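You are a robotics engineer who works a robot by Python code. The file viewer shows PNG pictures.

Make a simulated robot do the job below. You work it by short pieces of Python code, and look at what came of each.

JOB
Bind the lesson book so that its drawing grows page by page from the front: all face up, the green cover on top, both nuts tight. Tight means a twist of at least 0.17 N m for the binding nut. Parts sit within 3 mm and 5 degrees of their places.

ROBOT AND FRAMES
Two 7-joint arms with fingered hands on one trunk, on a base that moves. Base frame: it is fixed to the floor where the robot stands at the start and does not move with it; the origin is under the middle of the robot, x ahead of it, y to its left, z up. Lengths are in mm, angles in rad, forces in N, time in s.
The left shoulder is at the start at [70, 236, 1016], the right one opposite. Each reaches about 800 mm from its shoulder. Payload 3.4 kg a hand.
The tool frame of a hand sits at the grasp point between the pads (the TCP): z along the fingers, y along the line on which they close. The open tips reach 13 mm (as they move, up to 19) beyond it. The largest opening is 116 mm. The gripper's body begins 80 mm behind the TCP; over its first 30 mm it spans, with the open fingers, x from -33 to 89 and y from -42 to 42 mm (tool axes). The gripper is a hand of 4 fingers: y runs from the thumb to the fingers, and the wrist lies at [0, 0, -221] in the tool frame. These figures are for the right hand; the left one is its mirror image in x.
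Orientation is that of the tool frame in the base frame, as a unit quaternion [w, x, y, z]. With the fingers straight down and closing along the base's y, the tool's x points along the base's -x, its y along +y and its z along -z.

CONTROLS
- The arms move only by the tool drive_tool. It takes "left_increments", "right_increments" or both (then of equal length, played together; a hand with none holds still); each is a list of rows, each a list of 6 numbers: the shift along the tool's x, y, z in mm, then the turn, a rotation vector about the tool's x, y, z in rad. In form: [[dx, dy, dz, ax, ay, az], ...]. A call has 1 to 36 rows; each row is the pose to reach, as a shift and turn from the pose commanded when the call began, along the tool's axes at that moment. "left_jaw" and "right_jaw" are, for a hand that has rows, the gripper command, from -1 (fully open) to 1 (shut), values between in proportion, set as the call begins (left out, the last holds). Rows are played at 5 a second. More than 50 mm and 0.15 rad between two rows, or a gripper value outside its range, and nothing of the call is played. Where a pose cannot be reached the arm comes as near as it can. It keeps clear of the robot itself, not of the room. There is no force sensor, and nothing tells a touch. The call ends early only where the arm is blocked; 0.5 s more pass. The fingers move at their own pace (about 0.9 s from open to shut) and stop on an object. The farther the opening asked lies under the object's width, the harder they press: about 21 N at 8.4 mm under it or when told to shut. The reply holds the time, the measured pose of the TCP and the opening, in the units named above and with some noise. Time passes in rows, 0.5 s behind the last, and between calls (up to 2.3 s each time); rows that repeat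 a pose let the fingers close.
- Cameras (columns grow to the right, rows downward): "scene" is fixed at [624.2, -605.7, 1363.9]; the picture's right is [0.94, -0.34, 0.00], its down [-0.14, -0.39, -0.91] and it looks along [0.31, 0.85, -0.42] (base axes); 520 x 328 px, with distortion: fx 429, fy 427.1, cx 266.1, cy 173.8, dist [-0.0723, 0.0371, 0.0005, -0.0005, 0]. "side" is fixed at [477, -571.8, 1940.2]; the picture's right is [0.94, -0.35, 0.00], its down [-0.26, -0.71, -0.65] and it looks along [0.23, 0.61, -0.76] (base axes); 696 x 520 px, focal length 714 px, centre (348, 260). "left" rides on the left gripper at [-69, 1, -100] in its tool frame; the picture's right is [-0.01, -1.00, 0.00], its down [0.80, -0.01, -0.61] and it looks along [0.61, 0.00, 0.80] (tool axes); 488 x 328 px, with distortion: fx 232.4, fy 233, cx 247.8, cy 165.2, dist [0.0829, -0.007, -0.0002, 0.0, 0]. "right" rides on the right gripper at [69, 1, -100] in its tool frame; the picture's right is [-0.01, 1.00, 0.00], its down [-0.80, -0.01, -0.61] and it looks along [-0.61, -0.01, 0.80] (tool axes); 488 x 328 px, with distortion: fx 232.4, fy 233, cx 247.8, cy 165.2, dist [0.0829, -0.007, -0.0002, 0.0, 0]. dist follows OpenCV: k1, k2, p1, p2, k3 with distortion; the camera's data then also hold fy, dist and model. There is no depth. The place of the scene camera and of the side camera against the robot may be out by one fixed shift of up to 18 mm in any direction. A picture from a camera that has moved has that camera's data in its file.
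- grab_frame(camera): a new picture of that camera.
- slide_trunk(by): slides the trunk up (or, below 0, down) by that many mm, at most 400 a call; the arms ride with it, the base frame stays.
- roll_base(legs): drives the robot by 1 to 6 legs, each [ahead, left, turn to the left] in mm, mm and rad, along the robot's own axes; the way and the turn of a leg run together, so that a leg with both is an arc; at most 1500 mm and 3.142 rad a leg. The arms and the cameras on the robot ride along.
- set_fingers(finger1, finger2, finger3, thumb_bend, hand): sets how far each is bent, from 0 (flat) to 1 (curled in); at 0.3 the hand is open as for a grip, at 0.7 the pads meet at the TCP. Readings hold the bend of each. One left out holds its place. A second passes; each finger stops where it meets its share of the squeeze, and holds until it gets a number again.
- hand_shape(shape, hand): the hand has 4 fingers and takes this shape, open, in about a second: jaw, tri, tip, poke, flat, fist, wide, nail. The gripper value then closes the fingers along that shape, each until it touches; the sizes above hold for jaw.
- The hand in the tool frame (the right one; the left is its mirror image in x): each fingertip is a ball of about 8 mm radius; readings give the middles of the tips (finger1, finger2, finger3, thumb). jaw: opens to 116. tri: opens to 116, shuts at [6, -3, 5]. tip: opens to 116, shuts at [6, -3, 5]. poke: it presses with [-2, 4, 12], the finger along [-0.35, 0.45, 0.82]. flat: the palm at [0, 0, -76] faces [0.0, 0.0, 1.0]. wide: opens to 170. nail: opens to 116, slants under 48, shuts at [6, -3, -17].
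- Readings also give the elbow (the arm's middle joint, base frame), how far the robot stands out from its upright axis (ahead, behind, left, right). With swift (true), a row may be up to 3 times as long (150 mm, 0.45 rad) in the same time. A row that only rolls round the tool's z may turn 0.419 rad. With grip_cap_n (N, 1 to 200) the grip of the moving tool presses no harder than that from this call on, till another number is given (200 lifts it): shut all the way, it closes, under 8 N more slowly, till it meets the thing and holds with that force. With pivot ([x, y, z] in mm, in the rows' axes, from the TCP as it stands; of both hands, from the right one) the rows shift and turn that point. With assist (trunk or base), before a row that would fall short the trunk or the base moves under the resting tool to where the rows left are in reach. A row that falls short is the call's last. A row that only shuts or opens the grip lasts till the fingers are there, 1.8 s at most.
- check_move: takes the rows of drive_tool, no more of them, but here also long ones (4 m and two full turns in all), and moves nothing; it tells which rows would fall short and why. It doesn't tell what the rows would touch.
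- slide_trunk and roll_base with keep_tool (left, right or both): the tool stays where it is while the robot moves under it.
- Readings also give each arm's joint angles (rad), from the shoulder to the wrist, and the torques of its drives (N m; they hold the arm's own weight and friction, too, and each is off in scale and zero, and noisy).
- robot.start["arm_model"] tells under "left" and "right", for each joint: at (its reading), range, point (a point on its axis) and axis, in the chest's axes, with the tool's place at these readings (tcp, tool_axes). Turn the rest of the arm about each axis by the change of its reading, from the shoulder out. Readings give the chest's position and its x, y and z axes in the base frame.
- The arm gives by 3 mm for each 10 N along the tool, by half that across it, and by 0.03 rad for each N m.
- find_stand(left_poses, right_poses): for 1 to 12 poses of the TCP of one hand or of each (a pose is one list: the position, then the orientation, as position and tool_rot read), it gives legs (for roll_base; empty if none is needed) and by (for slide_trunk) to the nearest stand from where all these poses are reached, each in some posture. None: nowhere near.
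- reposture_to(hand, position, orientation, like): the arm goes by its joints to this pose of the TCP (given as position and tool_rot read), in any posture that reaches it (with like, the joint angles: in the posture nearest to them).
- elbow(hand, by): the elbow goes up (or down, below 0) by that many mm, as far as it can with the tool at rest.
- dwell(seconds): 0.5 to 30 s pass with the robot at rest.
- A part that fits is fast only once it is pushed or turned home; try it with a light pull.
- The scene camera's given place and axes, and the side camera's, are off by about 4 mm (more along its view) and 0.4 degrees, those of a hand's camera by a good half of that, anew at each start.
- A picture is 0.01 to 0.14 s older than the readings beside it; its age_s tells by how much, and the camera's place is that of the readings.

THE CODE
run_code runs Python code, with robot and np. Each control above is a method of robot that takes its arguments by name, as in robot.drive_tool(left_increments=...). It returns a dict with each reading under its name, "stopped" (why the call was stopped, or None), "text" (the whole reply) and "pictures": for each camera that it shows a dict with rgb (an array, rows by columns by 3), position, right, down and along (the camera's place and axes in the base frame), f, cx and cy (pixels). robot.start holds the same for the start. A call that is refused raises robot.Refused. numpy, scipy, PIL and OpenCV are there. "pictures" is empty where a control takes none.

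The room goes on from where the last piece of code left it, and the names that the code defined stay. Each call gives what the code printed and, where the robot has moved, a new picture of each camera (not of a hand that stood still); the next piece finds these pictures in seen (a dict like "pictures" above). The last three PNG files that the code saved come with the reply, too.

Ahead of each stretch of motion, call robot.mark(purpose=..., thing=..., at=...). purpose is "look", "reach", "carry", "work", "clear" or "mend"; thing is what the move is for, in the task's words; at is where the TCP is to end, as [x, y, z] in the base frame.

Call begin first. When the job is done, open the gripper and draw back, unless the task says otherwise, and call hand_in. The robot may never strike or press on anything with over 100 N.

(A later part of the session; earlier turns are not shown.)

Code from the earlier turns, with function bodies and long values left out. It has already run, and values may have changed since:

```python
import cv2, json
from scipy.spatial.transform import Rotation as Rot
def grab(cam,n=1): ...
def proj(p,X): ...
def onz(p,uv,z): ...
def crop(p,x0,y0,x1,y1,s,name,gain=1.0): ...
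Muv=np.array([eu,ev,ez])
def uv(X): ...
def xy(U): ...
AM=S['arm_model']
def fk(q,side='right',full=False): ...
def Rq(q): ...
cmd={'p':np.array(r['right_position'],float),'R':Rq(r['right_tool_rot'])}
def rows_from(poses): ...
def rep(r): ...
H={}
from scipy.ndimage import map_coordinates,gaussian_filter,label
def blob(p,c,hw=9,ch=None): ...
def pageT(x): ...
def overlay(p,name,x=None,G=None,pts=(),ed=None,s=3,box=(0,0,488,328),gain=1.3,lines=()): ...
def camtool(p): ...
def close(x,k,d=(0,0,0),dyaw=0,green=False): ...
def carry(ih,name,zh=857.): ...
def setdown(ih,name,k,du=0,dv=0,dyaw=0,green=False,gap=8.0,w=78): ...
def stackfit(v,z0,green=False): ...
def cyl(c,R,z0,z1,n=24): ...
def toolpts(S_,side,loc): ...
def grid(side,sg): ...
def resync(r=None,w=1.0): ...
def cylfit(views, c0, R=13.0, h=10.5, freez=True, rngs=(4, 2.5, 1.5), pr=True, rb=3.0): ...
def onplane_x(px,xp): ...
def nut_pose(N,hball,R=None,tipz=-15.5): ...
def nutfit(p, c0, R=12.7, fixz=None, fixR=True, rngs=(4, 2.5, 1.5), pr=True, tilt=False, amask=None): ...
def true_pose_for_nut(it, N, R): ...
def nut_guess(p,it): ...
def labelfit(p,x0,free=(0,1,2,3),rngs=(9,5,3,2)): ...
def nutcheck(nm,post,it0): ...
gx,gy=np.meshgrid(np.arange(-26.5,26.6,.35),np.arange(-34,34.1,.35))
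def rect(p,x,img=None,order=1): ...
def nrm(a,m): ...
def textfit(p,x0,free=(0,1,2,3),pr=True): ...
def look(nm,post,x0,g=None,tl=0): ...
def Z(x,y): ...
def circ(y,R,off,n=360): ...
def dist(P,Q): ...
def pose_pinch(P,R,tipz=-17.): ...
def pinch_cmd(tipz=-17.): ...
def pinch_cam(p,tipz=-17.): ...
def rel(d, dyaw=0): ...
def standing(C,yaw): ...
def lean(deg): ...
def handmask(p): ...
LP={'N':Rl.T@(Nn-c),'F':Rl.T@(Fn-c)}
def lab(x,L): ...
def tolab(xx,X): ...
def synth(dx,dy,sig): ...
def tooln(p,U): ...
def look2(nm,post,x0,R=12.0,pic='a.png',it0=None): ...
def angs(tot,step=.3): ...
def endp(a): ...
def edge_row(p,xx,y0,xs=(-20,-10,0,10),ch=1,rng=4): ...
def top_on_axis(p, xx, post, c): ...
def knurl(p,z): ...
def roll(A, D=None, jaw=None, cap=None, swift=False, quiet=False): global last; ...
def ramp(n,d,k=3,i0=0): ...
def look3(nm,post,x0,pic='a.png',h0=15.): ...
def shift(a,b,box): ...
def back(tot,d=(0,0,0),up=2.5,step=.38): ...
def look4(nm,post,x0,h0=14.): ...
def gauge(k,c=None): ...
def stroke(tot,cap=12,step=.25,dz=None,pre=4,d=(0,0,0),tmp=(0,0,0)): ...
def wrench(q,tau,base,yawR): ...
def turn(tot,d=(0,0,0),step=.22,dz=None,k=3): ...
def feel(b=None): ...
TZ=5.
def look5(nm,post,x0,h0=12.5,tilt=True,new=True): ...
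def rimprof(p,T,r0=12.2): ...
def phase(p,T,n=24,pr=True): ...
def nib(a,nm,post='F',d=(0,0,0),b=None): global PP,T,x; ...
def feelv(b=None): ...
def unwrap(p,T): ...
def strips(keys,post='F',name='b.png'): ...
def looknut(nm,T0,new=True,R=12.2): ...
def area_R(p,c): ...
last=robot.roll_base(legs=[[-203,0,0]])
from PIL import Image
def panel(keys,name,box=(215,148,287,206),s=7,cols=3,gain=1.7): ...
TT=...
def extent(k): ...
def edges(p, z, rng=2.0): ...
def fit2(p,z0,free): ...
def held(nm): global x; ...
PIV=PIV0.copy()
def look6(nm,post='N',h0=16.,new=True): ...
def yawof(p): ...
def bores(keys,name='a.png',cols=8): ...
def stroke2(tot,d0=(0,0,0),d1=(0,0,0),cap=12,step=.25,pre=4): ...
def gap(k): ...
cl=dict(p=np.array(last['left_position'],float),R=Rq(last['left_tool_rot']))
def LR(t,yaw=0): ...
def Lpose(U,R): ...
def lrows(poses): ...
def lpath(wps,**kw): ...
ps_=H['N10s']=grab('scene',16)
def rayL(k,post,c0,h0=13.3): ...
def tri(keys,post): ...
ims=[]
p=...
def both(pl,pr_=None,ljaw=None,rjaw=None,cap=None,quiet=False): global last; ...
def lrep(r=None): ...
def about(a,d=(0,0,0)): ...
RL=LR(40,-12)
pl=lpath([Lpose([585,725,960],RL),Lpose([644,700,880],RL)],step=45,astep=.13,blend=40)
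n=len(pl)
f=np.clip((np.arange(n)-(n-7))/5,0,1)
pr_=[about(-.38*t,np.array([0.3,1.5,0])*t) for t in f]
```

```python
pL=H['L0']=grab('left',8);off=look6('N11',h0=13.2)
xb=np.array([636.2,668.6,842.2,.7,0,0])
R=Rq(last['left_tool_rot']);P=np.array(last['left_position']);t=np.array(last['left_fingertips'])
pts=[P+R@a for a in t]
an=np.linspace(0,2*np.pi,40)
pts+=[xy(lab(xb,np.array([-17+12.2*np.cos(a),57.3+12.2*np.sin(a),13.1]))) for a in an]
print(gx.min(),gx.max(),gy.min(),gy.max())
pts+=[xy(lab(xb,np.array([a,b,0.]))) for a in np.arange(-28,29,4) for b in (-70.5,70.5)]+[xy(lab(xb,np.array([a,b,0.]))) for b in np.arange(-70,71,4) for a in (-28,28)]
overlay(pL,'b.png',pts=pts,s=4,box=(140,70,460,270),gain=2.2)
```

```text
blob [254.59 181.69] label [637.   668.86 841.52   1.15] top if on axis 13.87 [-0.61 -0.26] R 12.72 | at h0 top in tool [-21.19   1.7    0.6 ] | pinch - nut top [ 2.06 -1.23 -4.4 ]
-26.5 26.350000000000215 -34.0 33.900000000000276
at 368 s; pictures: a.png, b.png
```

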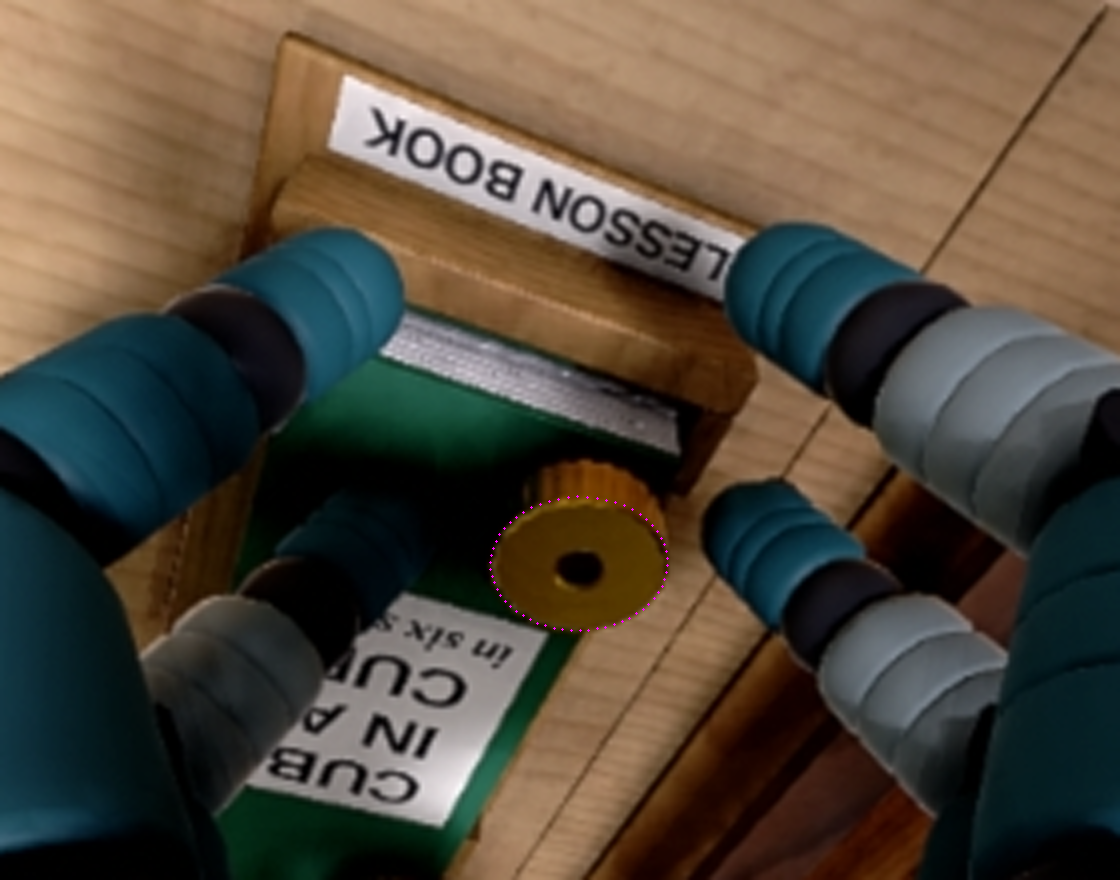

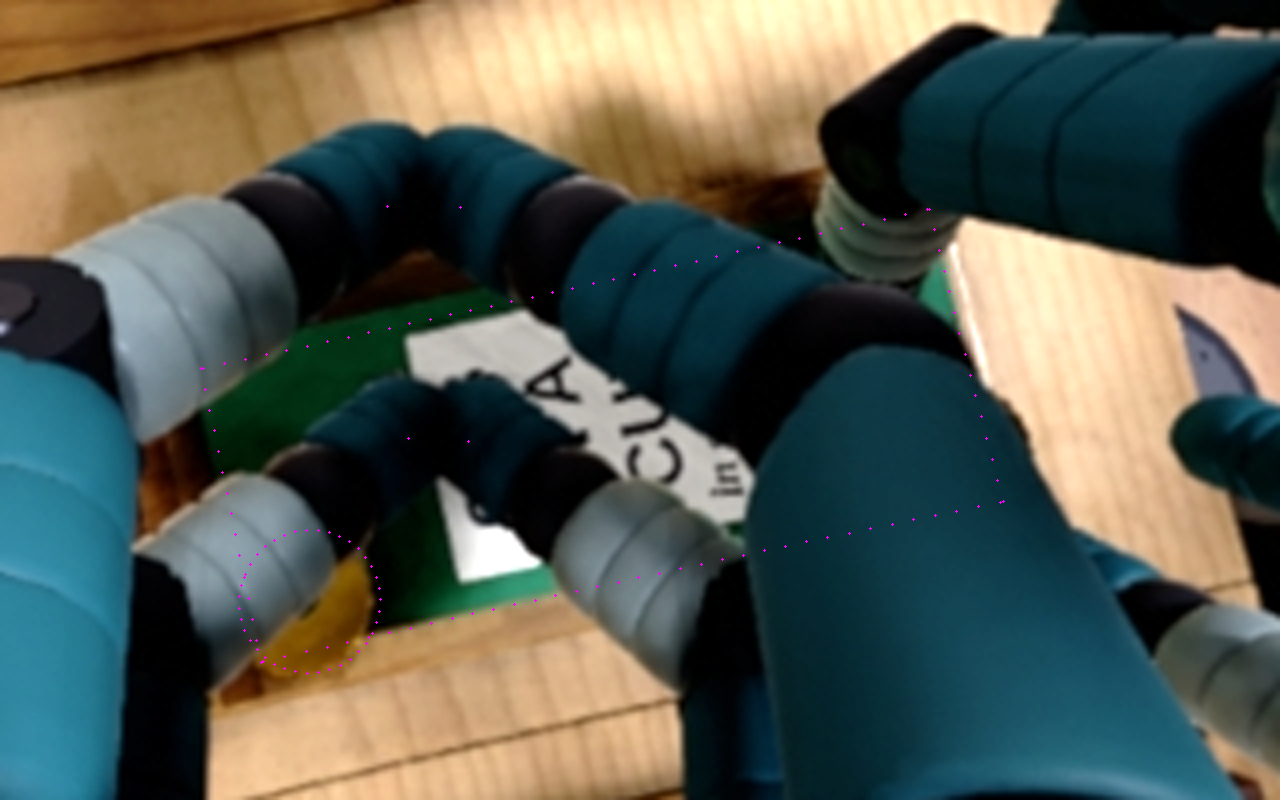

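```python
def tavg(side,n=12):
    T=[];Q=[];P=[]
    for i in range(n):
        r=robot.grab_frame(camera='left')
        if side+'_joint torques' not in r: return None
        T.append(r[side+'_joint torques']);Q.append(r[side+'_joint angles']);P.append(r[side+'_position'])
    return np.mean(T,0),np.mean(Q,0),np.mean(P,0),np.std(T,0)
def wr(side,q,dt,pt):
    m=AM[side];R=np.eye(3);t=np.zeros(3);Ps=[];As=[]
    for i in range(7):
        a=np.array(m['axis'][i]);a=a/np.linalg.norm(a);p=np.array(m['point'][i]);Ps.append(R@p+t);As.append(R@a)
        Ri=Rot.from_rotvec(a*(q[i]-m['at'][i])).as_matrix();t=R@(p-Ri@p)+t;R=R@Ri
    pos,Rt=fk(q,side);N=pos+Rt@pt;C=Muv@np.array(last['chest axes']).T
    J=np.array([C@np.cross(a,N-p)/1000 for a,p in zip(As,Ps)]);w=1/np.array([.6,.6,.5,.5,.12,.12,.06])
    return np.linalg.lstsq(J*w[:,None],np.array(dt)*w,rcond=None)[0]
print(tavg('left'))
bL=np.array(last['left_joint torques'])
pl=[Lpose([646,696,z],RL) for z in (872,861,854,850,847,845)]
robot.mark(purpose='work',thing='lesson book',at=[float(v) for v in pl[-1][0]])
both(pl)
print('left force',wr('left',last['left_joint angles'],np.array(last['left_joint torques'])-bL,[19,0,5]))
pL=H['L1']=grab('left',8);crop(pL,140,70,460,270,4,'b.png',2.2);off=look6('N12',h0=13.2)
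```

```text
None
t 370.0 stop None ["left joints allow a turn about the tool's z of: [0.524, -3.84]"] | uvz [632.6  595.04 854.1 ] err [ 2.38 -0.52 -1.25] rerr [ 0.2  -0.09  0.32] w 39.0 elbow [ 898.  453. 1124.]
    q [1.173, 1.199, -1.522, 2.353, 1.232, -1.445, -0.78] tau [5.74, 2.9, 2.94, 0.97, 0.15, 0.25, 0.17] chest z 1171.4
LEFT tcp [657.14 692.21 865.9 ] err [-0.59 -1.3   5.62] rerr [ 0.03 -0.1   0.01] low tips [646.5  699.09 850.45] [644.4  690.43 850.75] elbow [ 261.  587. 1130.] 
    q [1.44, -0.199, -1.89, 0.995, -0.948, 0.73, -2.492] tau [7.26, 0.23, 0.59, -0.8, -0.75, 0.79, -0.05] [[-18.6, 6.9, 4.7], [19.0, 4.5, 4.2], [19.0, -4.4, 3.8], [-19.1, -2.2, 3.7]]
left force [  0.9   -0.03 -15.15]
blob [253.77 181.98] label [636.84 669.51 840.91   1.1 ] top if on axis 13.78 [-0.58 -0.25] R 12.77 | at h0 top in tool [-21.89   0.96   1.33] | pinch - nut top [ 1.65 -2.16 -3.67]
at 370 s; pictures: scene, left, side, b.png, a.png
```

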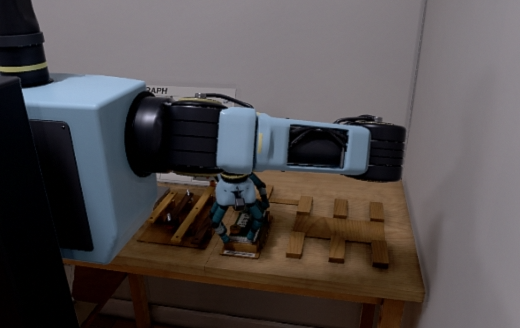

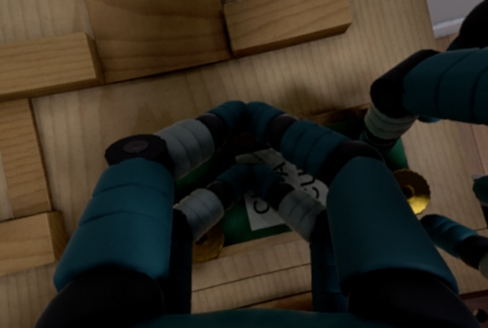

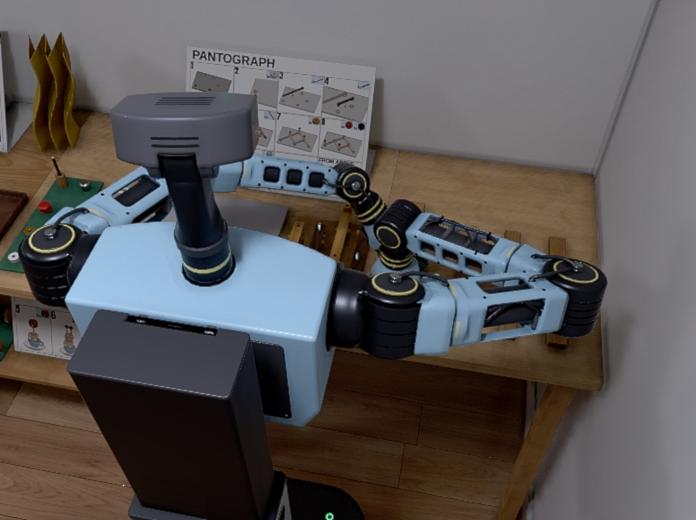

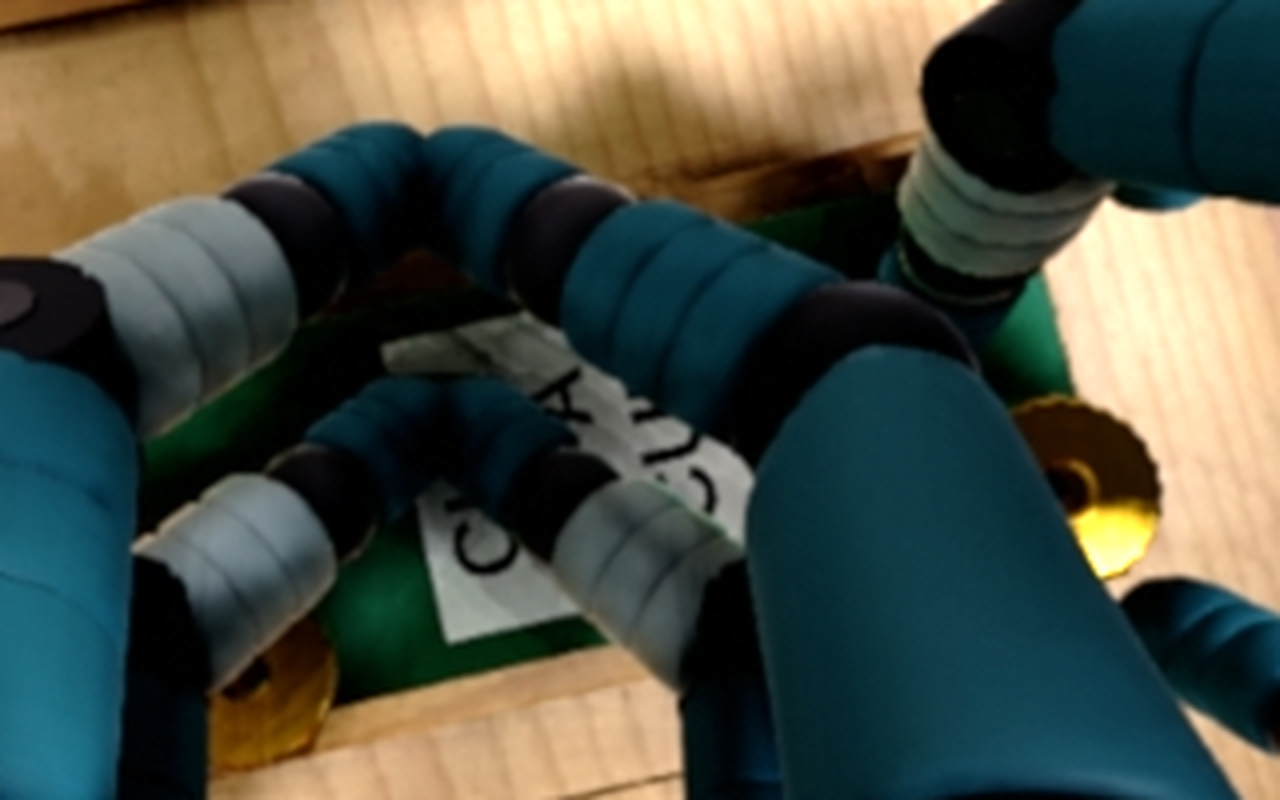

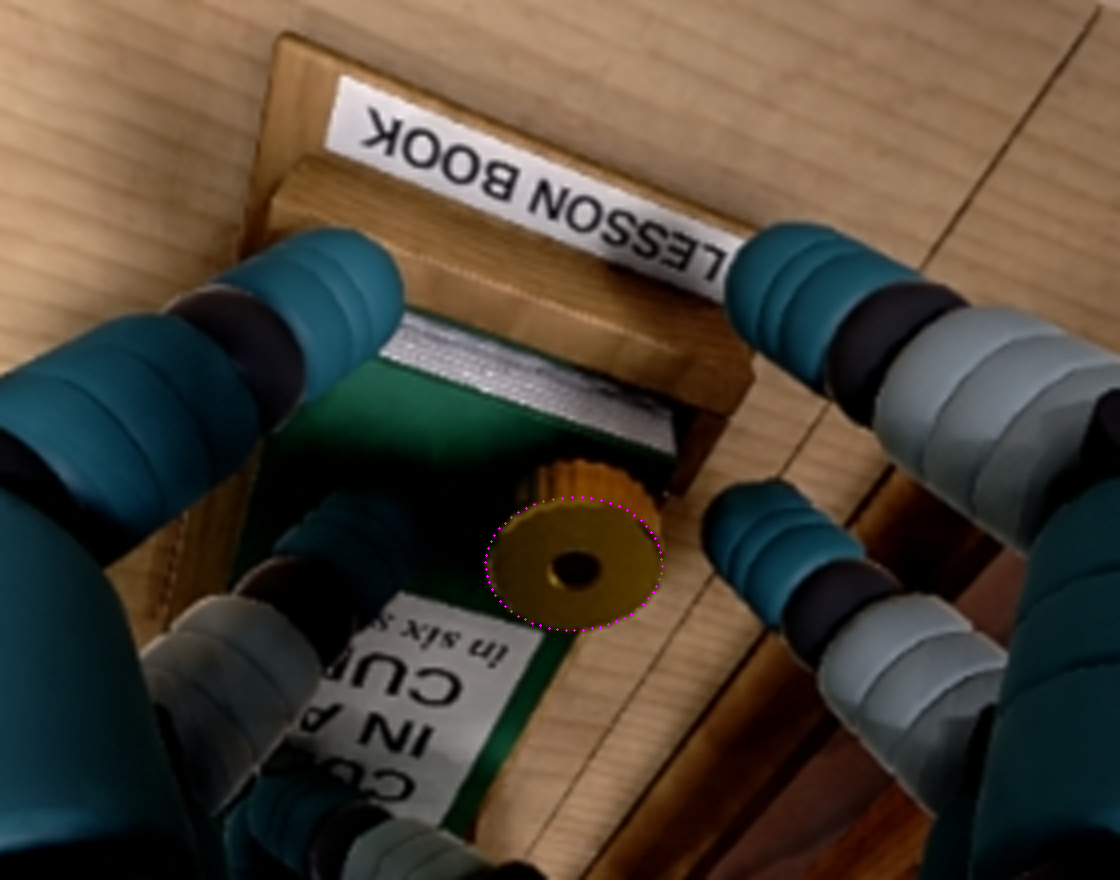

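```python
bR=np.array(last['right_joint torques'])
robot.mark(purpose='reach',thing='binding nut',at=endp(0))
roll(np.zeros(4),ramp(4,(-2.2,2.6,-1.0),2),jaw=1,cap=12)
off=look6('N13',h0=13.2);feel(bR);lrep()
```

```text
t 371.5 stop None ["right joints allow a turn about the tool's z of: [3.84, -2.269]"] | uvz [630.47 598.08 855.  ] err [ 2.45 -0.08  0.65] rerr [ 0.05 -0.16  0.23] w 13.3 elbow [ 897.  457. 1120.]
    q [1.175, 1.185, -1.518, 2.34, 1.236, -1.45, -0.778] tau [6.09, 2.7, 2.13, 2.41, 0.74, 0.47, 0.13] chest z 1171.3
[[18.9, 9.1, 5.3], [-19.3, 21.0, 5.2], [-18.5, -19.5, 4.0], [18.9, -11.4, 4.1]]
blob [252.94 176.51] label [637.87 668.67 841.24   0.73] top if on axis 14.27 [0.14 0.06] R 12.79 | at h0 top in tool [-17.84   0.38   1.  ] | pinch - nut top [-0.46  1.36 -4.  ]
force, twist on nut [-1.86 -2.57  1.43 -0.01]
LEFT tcp [657.14 692.21 865.9 ] err [-0.59 -1.3   5.62] rerr [-0.09 -0.01 -0.04] low tips [646.27 698.49 851.03] [644.38 690.41 850.78] elbow [ 261.  587. 1130.] 
    q [1.442, -0.201, -1.89, 0.995, -0.948, 0.731, -2.491] tau [7.89, 0.56, 0.64, -0.75, -0.8, 0.47, -0.03] [[-18.6, 6.9, 4.7], [18.7, 3.9, 3.7], [19.0, -4.4, 3.8], [-19.1, -2.2, 3.7]]
at 372 s; pictures: scene, right, side, a.png
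```

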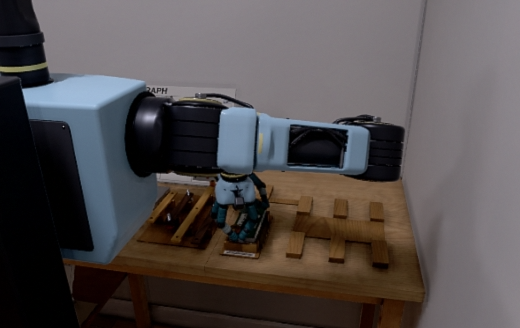

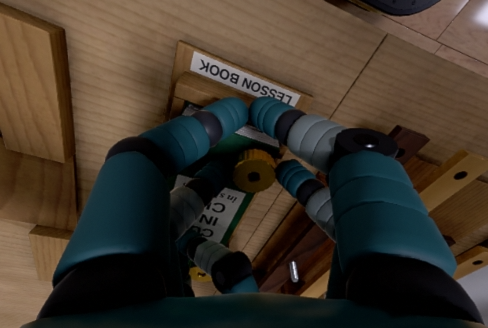

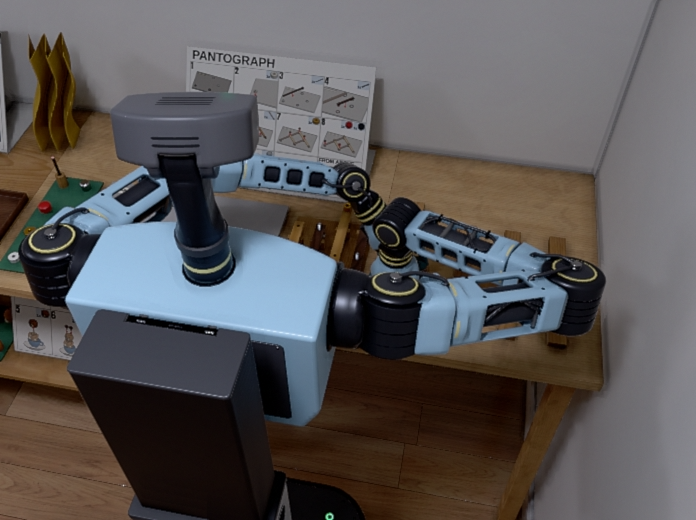

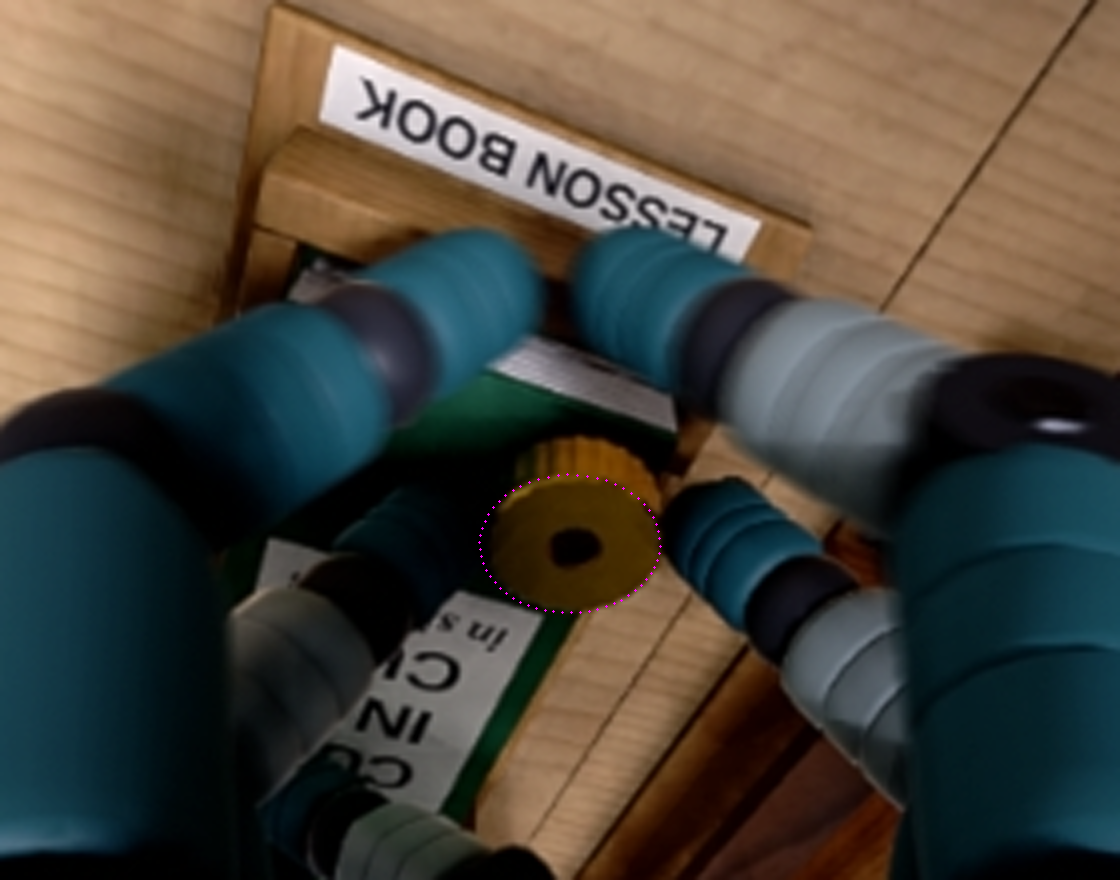

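```python
robot.mark(purpose='work',thing='binding nut',at=endp(0))
roll(np.zeros(6),ramp(6,(0,-.9,-.6),2),jaw=1,cap=200)
def look7(nm,post='N',h0=13.2,new=True,pr=True):
    # nut top from its bore, at the known height over the cover
    p=grab('right',12) if new else H[nm];H[nm]=p
    c=blob(p,(252,179),10,ch=1)[0];n0=uv(onz(p,c[None],nut_guess(p,[-19.3,0,0])[2])[0])
    xx,_=textfit(p,[n0[0]-LP[post][0],n0[1]-LP[post][1],n0[2]-h0,.7,0,0],pr=False)
    T=uv(onz(p,c[None],xx[2]+h0)[0]);TT[nm]=T
    c_,Rl=pageT(xx)
    if pr:print('blob',c,'label',xx[:4],'nut in page',Rl.T@(xy(T)-c_),'top in tool',tooln(p,T),'| pinch - top',nut_guess(p,[-19.25,.3,TZ])-T)
    crop(p,190,120,315,225,8,'a.png',2.6);return T
TT={}
for k in ('N10','N11','N12'):look7(k,new=False)
look7('N14'); feel(bR)
```

```text
t 373.1 stop None ["right joints allow a turn about the tool's z of: [3.84, -2.269]"] | uvz [630.25 598.06 854.5 ] err [2.23 0.79 0.75] rerr [ 0.2  -0.09  0.23] w 7.5 elbow [ 896.  460. 1123.]
    q [1.173, 1.187, -1.52, 2.34, 1.234, -1.447, -0.778] tau [4.97, 2.71, 2.37, 2.02, 0.96, 0.17, 0.23] chest z 1171.3
[[19.1, 2.8, 3.9], [-19.1, 19.3, 5.0], [-18.2, -16.7, 4.1], [17.7, -5.6, 3.2]]
blob [252.1  182.55] label [636.24 668.6  841.91   0.72] nut in page [-18.04 -56.06  13.2 ] top in tool [-21.69   0.45   0.16] | pinch - top [ 0.17 -2.44 -4.84]
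blob [254.6 181.7] label [637.   668.88 841.51   1.17] nut in page [-18.33 -56.81  13.2 ] top in tool [-21.44   1.9    0.6 ] | pinch - top [ 2.34 -1.38 -4.39]
blob [253.77 181.98] label [636.83 669.52 840.9    1.1 ] nut in page [-18.58 -56.78  13.2 ] top in tool [-22.31   1.44   1.34] | pinch - top [ 2.25 -2.35 -3.67]
blob [252.96 177.44] label [637.97 669.04 842.7    0.75] nut in page [-18.17 -56.48  13.2 ] top in tool [-18.06   0.93   0.42] | pinch - top [ 0.13  1.37 -4.57]
force, twist on nut [-0.96 -3.86  1.3  -0.11]
at 375 s; pictures: scene, side, a.png
```

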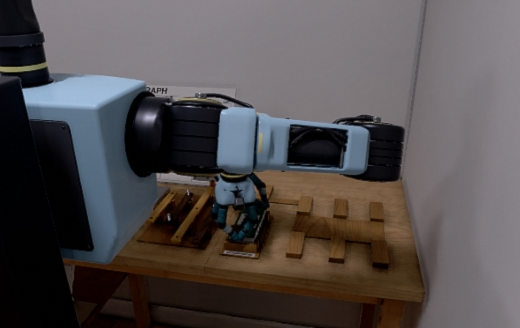

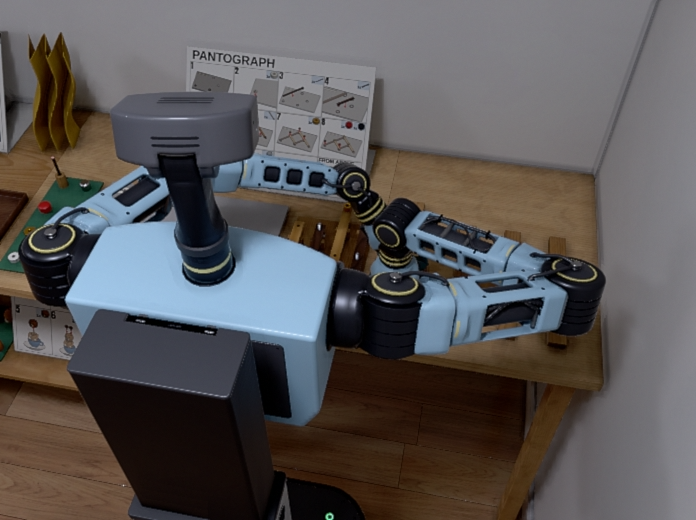

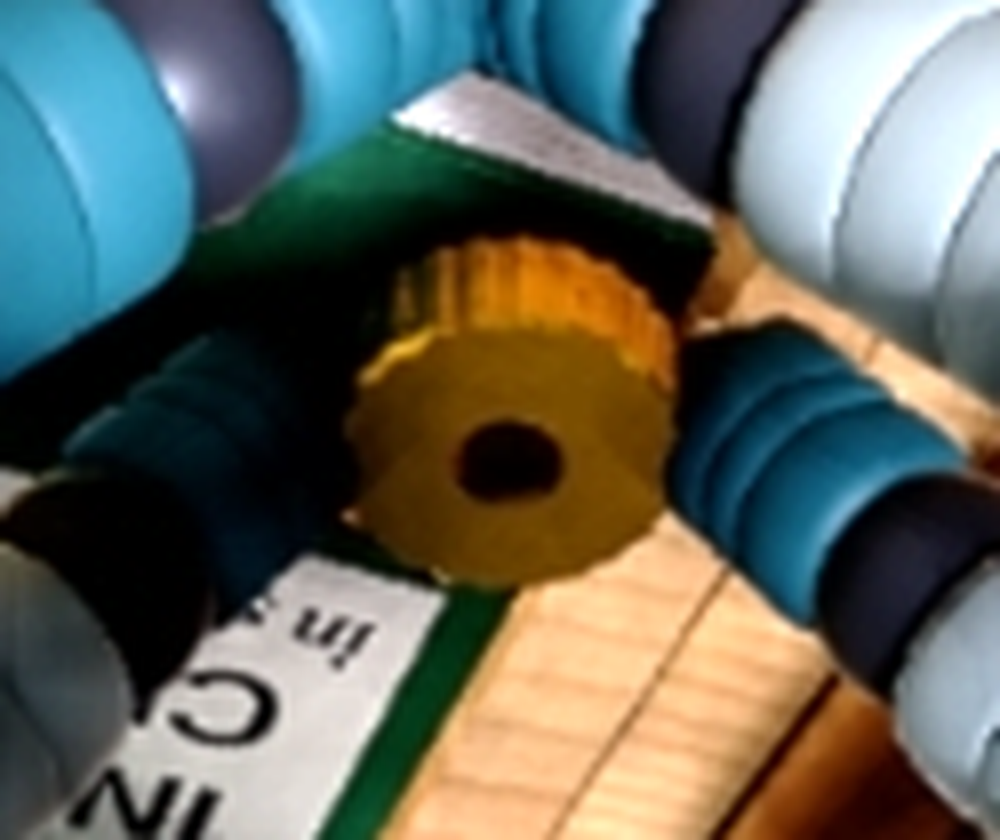

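```python
def phase(k,T=None):
    p=H[k];T=TT[k] if T is None else T;cam=uv(p['position'])-T;a0=np.arctan2(cam[1],cam[0]);out=[]
    def harm(a,s):
        s=s-gaussian_filter(s,30,mode='nearest');w=np.hanning(len(a));z=(w*s*np.exp(-24j*a)).sum()/w.sum()
        return round(float(np.degrees(-np.angle(z))/24%15),2),round(float(2*abs(z)),3)
    def samp(Q):
        q=proj(p,xy(Q.reshape(-1,3)));return np.stack([map_coordinates(p['rgbf'][...,c],[q[:,1],q[:,0]],order=3).reshape(Q.shape[:-1]) for c in range(3)],-1)
    a=a0+np.radians(np.arange(-50,50,.25));zz=np.arange(-7,-1.9,.5)
    Q=T+np.stack([np.outer(0*zz+12.1,np.cos(a)),np.outer(0*zz+12.1,np.sin(a)),np.outer(zz,0*a+1)],-1)
    out.append(harm(a,np.log(samp(Q)[...,0].mean(0)+8)))
    for lo,hi,dz in ((-55,55,-8.75),(125,235,0),(-55,55,0)):
        a=a0+np.radians(np.arange(lo,hi,.25));rr=np.arange(10.6,13.9,.05)
        Q=T+np.stack([np.outer(rr,np.cos(a)),np.outer(rr,np.sin(a)),np.outer(0*rr+dz,0*a+1)],-1);s=samp(Q)
        i,o=s[:6].mean(0),s[-6:].mean(0);i=gaussian_filter(i,(10,0));o=gaussian_filter(o,(10,0));d=i-o
        f=((s-o)*d).sum(-1)/((d*d).sum(-1)+50);out.append(harm(a,f.sum(0)*.05))
    return out
for k in ('N10','N11','N12','N14'):print(k,phase(k))
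def step(a,nm,d=(0,0,0),post='N',n=2,**kw):
    robot.mark(purpose='work',thing='binding nut',at=endp(a))
    f=np.arange(1,n+1)/n;roll(a*f,np.outer(f,d),**kw);feel(bR);look7(nm,post);print('yaw %.2f'%yawof(H[nm]),phase(nm))
step(.08,'N15',(0,-.3,0))
```

```text
N10 [(1.65, 0.035), (3.07, 0.132), (11.72, 0.158), (2.98, 0.398)]
N11 [(1.74, 0.096), (3.78, 0.19), (1.18, 0.095), (13.4, 0.295)]
N12 [(2.82, 0.107), (3.96, 0.208), (11.39, 0.128), (3.51, 0.307)]
N14 [(14.12, 0.105), (14.38, 0.234), (12.07, 0.157), (4.17, 0.269)]
t 376.4 stop None ["right joints allow a turn about the tool's z of: [3.665, -2.269]"] | uvz [628.62 596.69 855.3 ] err [2.04 0.3  1.55] rerr [0.02 0.08 0.18] w 7.5 elbow [ 897.  457. 1122.]
    q [1.166, 1.185, -1.513, 2.342, 1.234, -1.447, -0.7] tau [4.05, 2.97, 1.78, 2.73, 1.29, -0.09, 0.15] chest z 1172.2
[[19.1, 2.8, 3.9], [-19.1, 19.3, 5.0], [-18.2, -16.7, 4.1], [17.7, -5.6, 3.2]]
force, twist on nut [-0.39 -6.01  1.22 -0.03]
blob [252.93 176.75] label [637.03 668.66 841.03   0.7 ] nut in page [-17.88 -56.57  13.2 ] top in tool [-17.48   0.91   0.33] | pinch - top [ 0.01  1.9  -4.66]
yaw 18.27 [(10.21, 0.088), (11.5, 0.176), (2.66, 0.205), (0.95, 0.299)]
at 377 s; pictures: scene, right, side, a.png
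```

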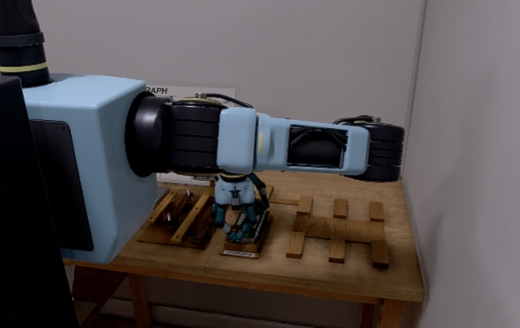

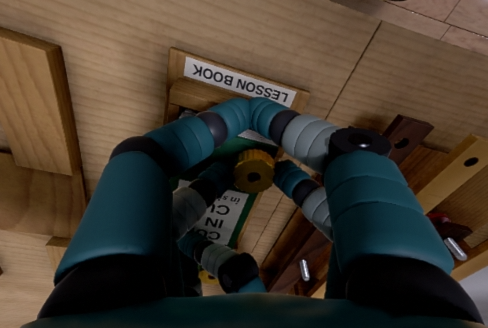

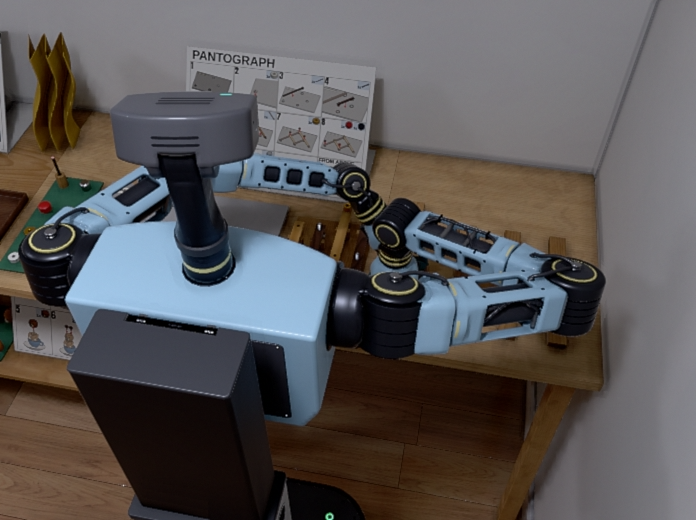

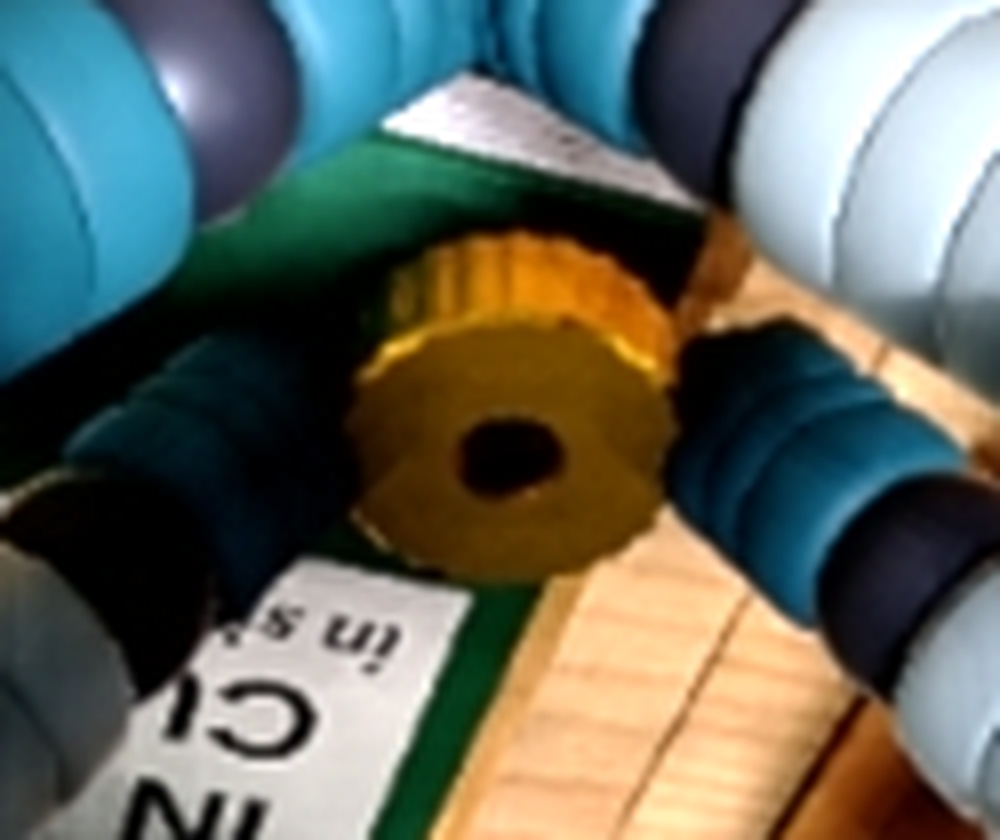

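```python
step(.10,'N16',(0,-.5,0))
step(.10,'N17',(0,0,0))
```

```text
t 377.6 stop None ["right joints allow a turn about the tool's z of: [3.665, -2.443]"] | uvz [626.53 596.08 855.5 ] err [1.79 0.75 1.75] rerr [ 0.2  -0.12  0.34] w 7.5 elbow [ 896.  463. 1123.]
    q [1.157, 1.178, -1.506, 2.347, 1.227, -1.456, -0.59] tau [4.22, 1.55, 2.11, 3.2, 1.34, 0.29, 0.24] chest z 1172.2
[[19.1, 2.8, 3.9], [-19.6, 17.8, 4.2], [-18.2, -16.7, 4.1], [17.7, -5.6, 3.2]]
force, twist on nut [-2.45 -5.68  1.68 -0.14]
blob [253.24 178.  ] label [636.58 668.88 840.17   0.74] nut in page [-18.44 -56.49  13.2 ] top in tool [-19.22   1.11   1.28] | pinch - top [ 0.79  0.22 -3.72]
yaw 12.58 [(4.33, 0.054), (4.35, 0.133), (6.84, 0.235), (7.69, 0.265)]
t 378.8 stop None ["right joints allow a turn about the tool's z of: [3.491, -2.443]"] | uvz [625.16 595.82 854.6 ] err [2.32 0.85 0.84] rerr [ 0.09 -0.09  0.12] w 7.5 elbow [ 898.  460. 1117.]
    q [1.148, 1.171, -1.497, 2.346, 1.227, -1.459, -0.483] tau [3.47, 2.59, 2.62, 2.59, 1.27, 0.46, 0.27] chest z 1172.2
[[19.1, 2.8, 3.9], [-19.6, 17.8, 4.2], [-18.2, -16.7, 4.1], [17.7, -5.6, 3.2]]
force, twist on nut [-2.72 -4.72  0.22 -0.17]
blob [253.14 177.71] label [637.1  669.02 841.24   0.6 ] nut in page [-18.13 -56.36  13.2 ] top in tool [-18.45   1.04   0.63] | pinch - top [ 0.64  0.89 -4.36]
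yaw 6.71 [(13.39, 0.045), (14.01, 0.117), (13.28, 0.204), (14.26, 0.337)]
at 379 s; pictures: scene, right, side, a.png
```

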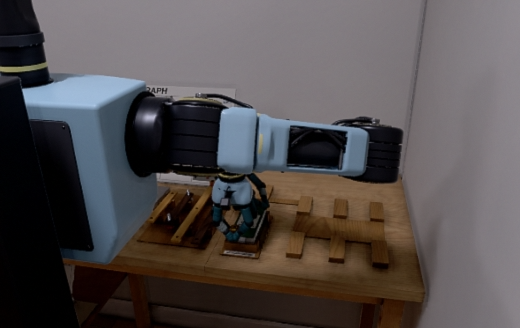

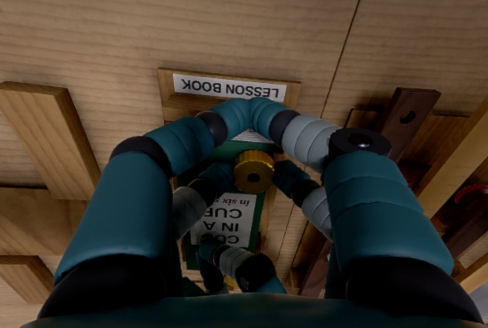

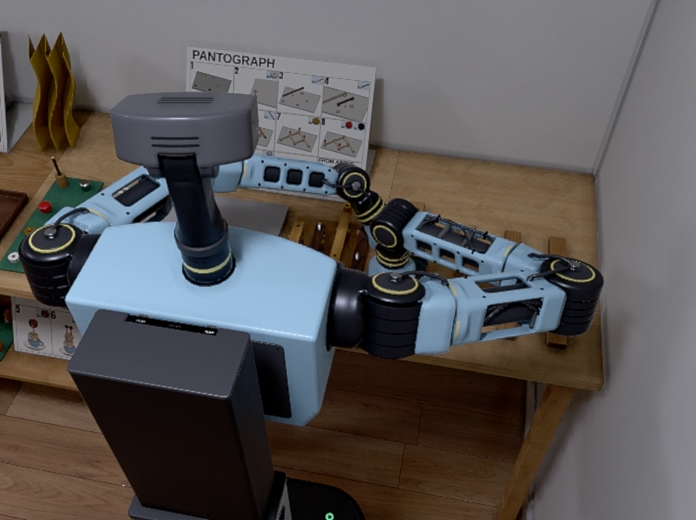

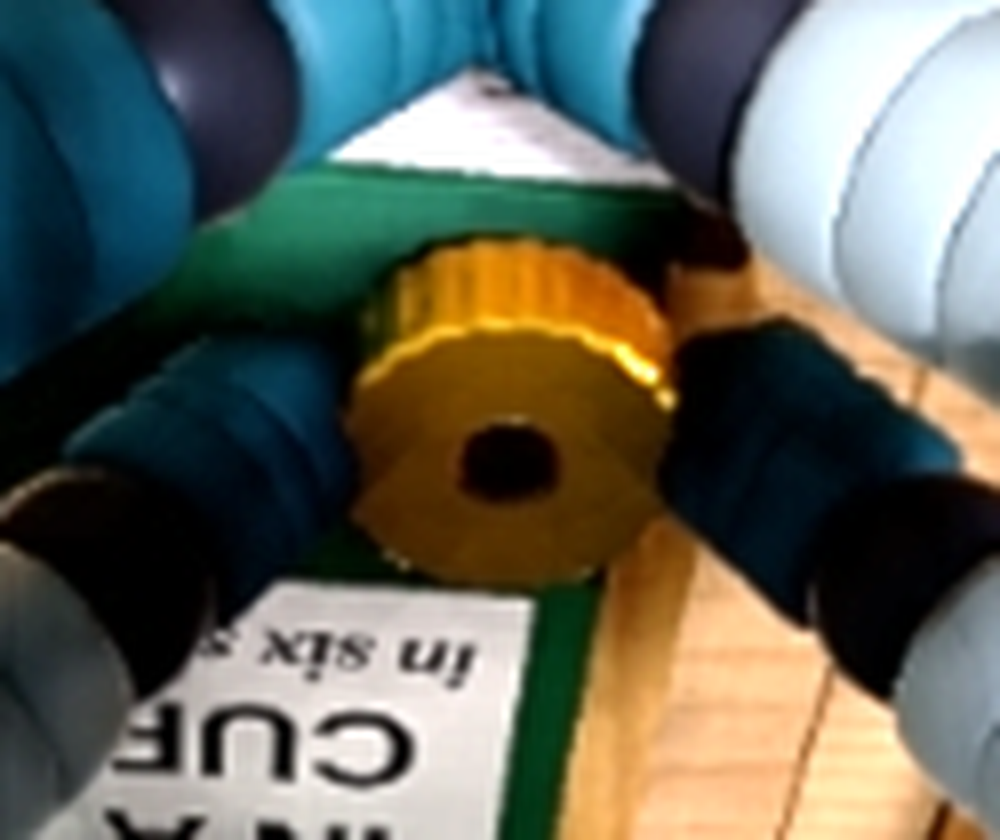

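```python
from scipy.spatial import cKDTree
def handpts(side,yt,yk):
    s=1 if side=='right' else -1;P=[]
    for xx in (19,-19):
        for sg in (1,-1):
            for f in np.linspace(0,1,9):
                P.append([xx,sg*(yt+(yk-yt)*f),4-43*f,9+3*f]);P.append([xx,sg*(yk+(31-yk)*f),-39-51*f,12])
    for a in np.linspace(-25,25,6):
        for b in np.linspace(-37,37,8):
            for c in np.linspace(-88,-165,9):P.append([a,b,c,9])
    for a in np.linspace(35,82,6):
        for b in np.linspace(-16,16,4):
            for c in np.linspace(-90,-125,5):P.append([s*a,b,c,8])
    for c in np.linspace(-170,-225,6):P.append([0,0,c,42])
    return np.array(P)
def clear(pR,pL_,ytR=27,ykR=48):
    A=handpts('right',ytR,ykR);B=handpts('left',4.5,35)
    a=pR[0]+A[:,:3]@pR[1].T;b=pL_[0]+B[:,:3]@pL_[1].T
    D=np.linalg.norm(a[:,None]-b[None],axis=2)-A[:,3][:,None]-B[:,3][None];i,j=np.unravel_index(D.argmin(),D.shape);return round(D.min(),1),A[i,:3].round(),B[j,:3].round()
Lnow=(np.array(last['left_position']),Rq(last['left_tool_rot']))
for y in range(120,-181,-15):print(y,clear(about(np.radians(6.7-y)),Lnow))
```

```text
120 (np.float64(-18.6), array([ 19., -40., -64.]), array([-19., -34., -52.]))
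105 (np.float64(-19.4), array([ 19., -46., -45.]), array([-19., -27., -28.]))
90 (np.float64(-13.2), array([ 19., -48., -39.]), array([-19., -24., -23.]))
75 (np.float64(-16.1), array([-19., -42., -58.]), array([-19., -34., -45.]))
60 (np.float64(-15.3), array([-19., -44., -52.]), array([-19., -35., -39.]))
45 (np.float64(-4.6), array([-19., -44., -52.]), array([-19., -35., -39.]))
30 (np.float64(6.8), array([-19., -42., -58.]), array([-19., -35., -39.]))
15 (np.float64(17.6), array([-19., -42., -58.]), array([-19., -35., -39.]))
0 (np.float64(26.2), array([-25.,   5., -98.]), array([-25., -37., -88.]))
-15 (np.float64(21.5), array([-25.,  37., -88.]), array([ -5., -37., -98.]))
-30 (np.float64(12.4), array([-25.,  37., -98.]), array([-15., -37., -98.]))
-45 (np.float64(2.4), array([-19.,  48., -39.]), array([ 19., -34., -58.]))
-60 (np.float64(-8.8), array([-19.,  48., -39.]), array([ 19., -34., -52.]))
-75 (np.float64(-15.5), array([-19.,  48., -39.]), array([ 19., -34., -45.]))
-90 (np.float64(-11.7), array([-19.,  45., -34.]), array([ 19., -35., -39.]))
-105 (np.float64(-19.1), array([ 19.,  46., -45.]), array([ 19., -34., -58.]))
-120 (np.float64(-18.2), array([ 19.,  43., -28.]), array([ 19., -35., -39.]))
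-135 (np.float64(-23.2), array([  82.,   16., -125.]), array([   0.,    0., -170.]))
-150 (np.float64(-22.4), array([  82.,   -5., -125.]), array([   0.,    0., -170.]))
-165 (np.float64(-17.3), array([ 35.,   5., -90.]), array([-19., -32., -84.]))
-180 (np.float64(-17.0), array([ 35.,  -5., -90.]), array([-19., -32., -84.]))
at 379 s; pictures: none, as the robot has not moved
```

```python
step(.2,'N18',(.5,0,-.2),n=3)
step(.2,'N19',(.3,0,0),n=3)
```

```text
t 380.2 stop None ["right joints allow a turn about the tool's z of: [3.316, -2.793]"] | uvz [620.65 596.42 854.4 ] err [1.16 1.61 0.84] rerr [ 0.6  -0.16  0.39] w 7.5 elbow [ 895.  460. 1116.]
    q [1.131, 1.159, -1.48, 2.346, 1.213, -1.466, -0.274] tau [2.98, 2.17, 1.62, 3.48, 1.72, 0.64, 0.28] chest z 1172.3
[[19.1, 2.8, 3.9], [-19.6, 17.8, 4.2], [-18.2, -16.7, 4.1], [17.7, -5.6, 3.2]]
force, twist on nut [-4.25 -6.53 -0.79 -0.18]
blob [253.66 175.17] label [634.98 668.85 841.64   0.48] nut in page [-18.15 -56.68  13.2 ] top in tool [-16.32   1.32   0.33] | pinch - top [ 1.25  2.89 -4.63]
yaw -4.74 [(9.38, 0.024), (10.04, 0.099), (2.11, 0.169), (0.14, 0.82)]
t 381.9 stop None ["right joints allow a turn about the tool's z of: [3.142, -2.967]"] | uvz [616.95 596.12 854.7 ] err [0.97 0.69 1.13] rerr [ 0.09 -0.14  0.2 ] w 7.5 elbow [ 890.  467. 1113.]
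    q [1.115, 1.14, -1.461, 2.337, 1.215, -1.484, -0.066] tau [4.03, 2.31, 1.88, 2.98, 1.67, 0.77, 0.19] chest z 1172.2
[[19.1, 2.8, 3.9], [-19.6, 17.8, 4.2], [-19.6, -15.4, 3.6], [17.7, -5.6, 3.2]]
force, twist on nut [-4.47 -5.89 -0.   -0.08]
blob [253.7  175.03] label [635.07 668.35 842.01   0.48] nut in page [-18.02 -56.71  13.2 ] top in tool [-15.79   1.33  -0.19] | pinch - top [ 1.95  3.06 -5.17]
yaw -16.21 [(1.11, 0.01), (14.23, 0.14), (11.92, 0.104), (2.43, 0.381)]
at 382 s; pictures: scene, right, side, a.png
```

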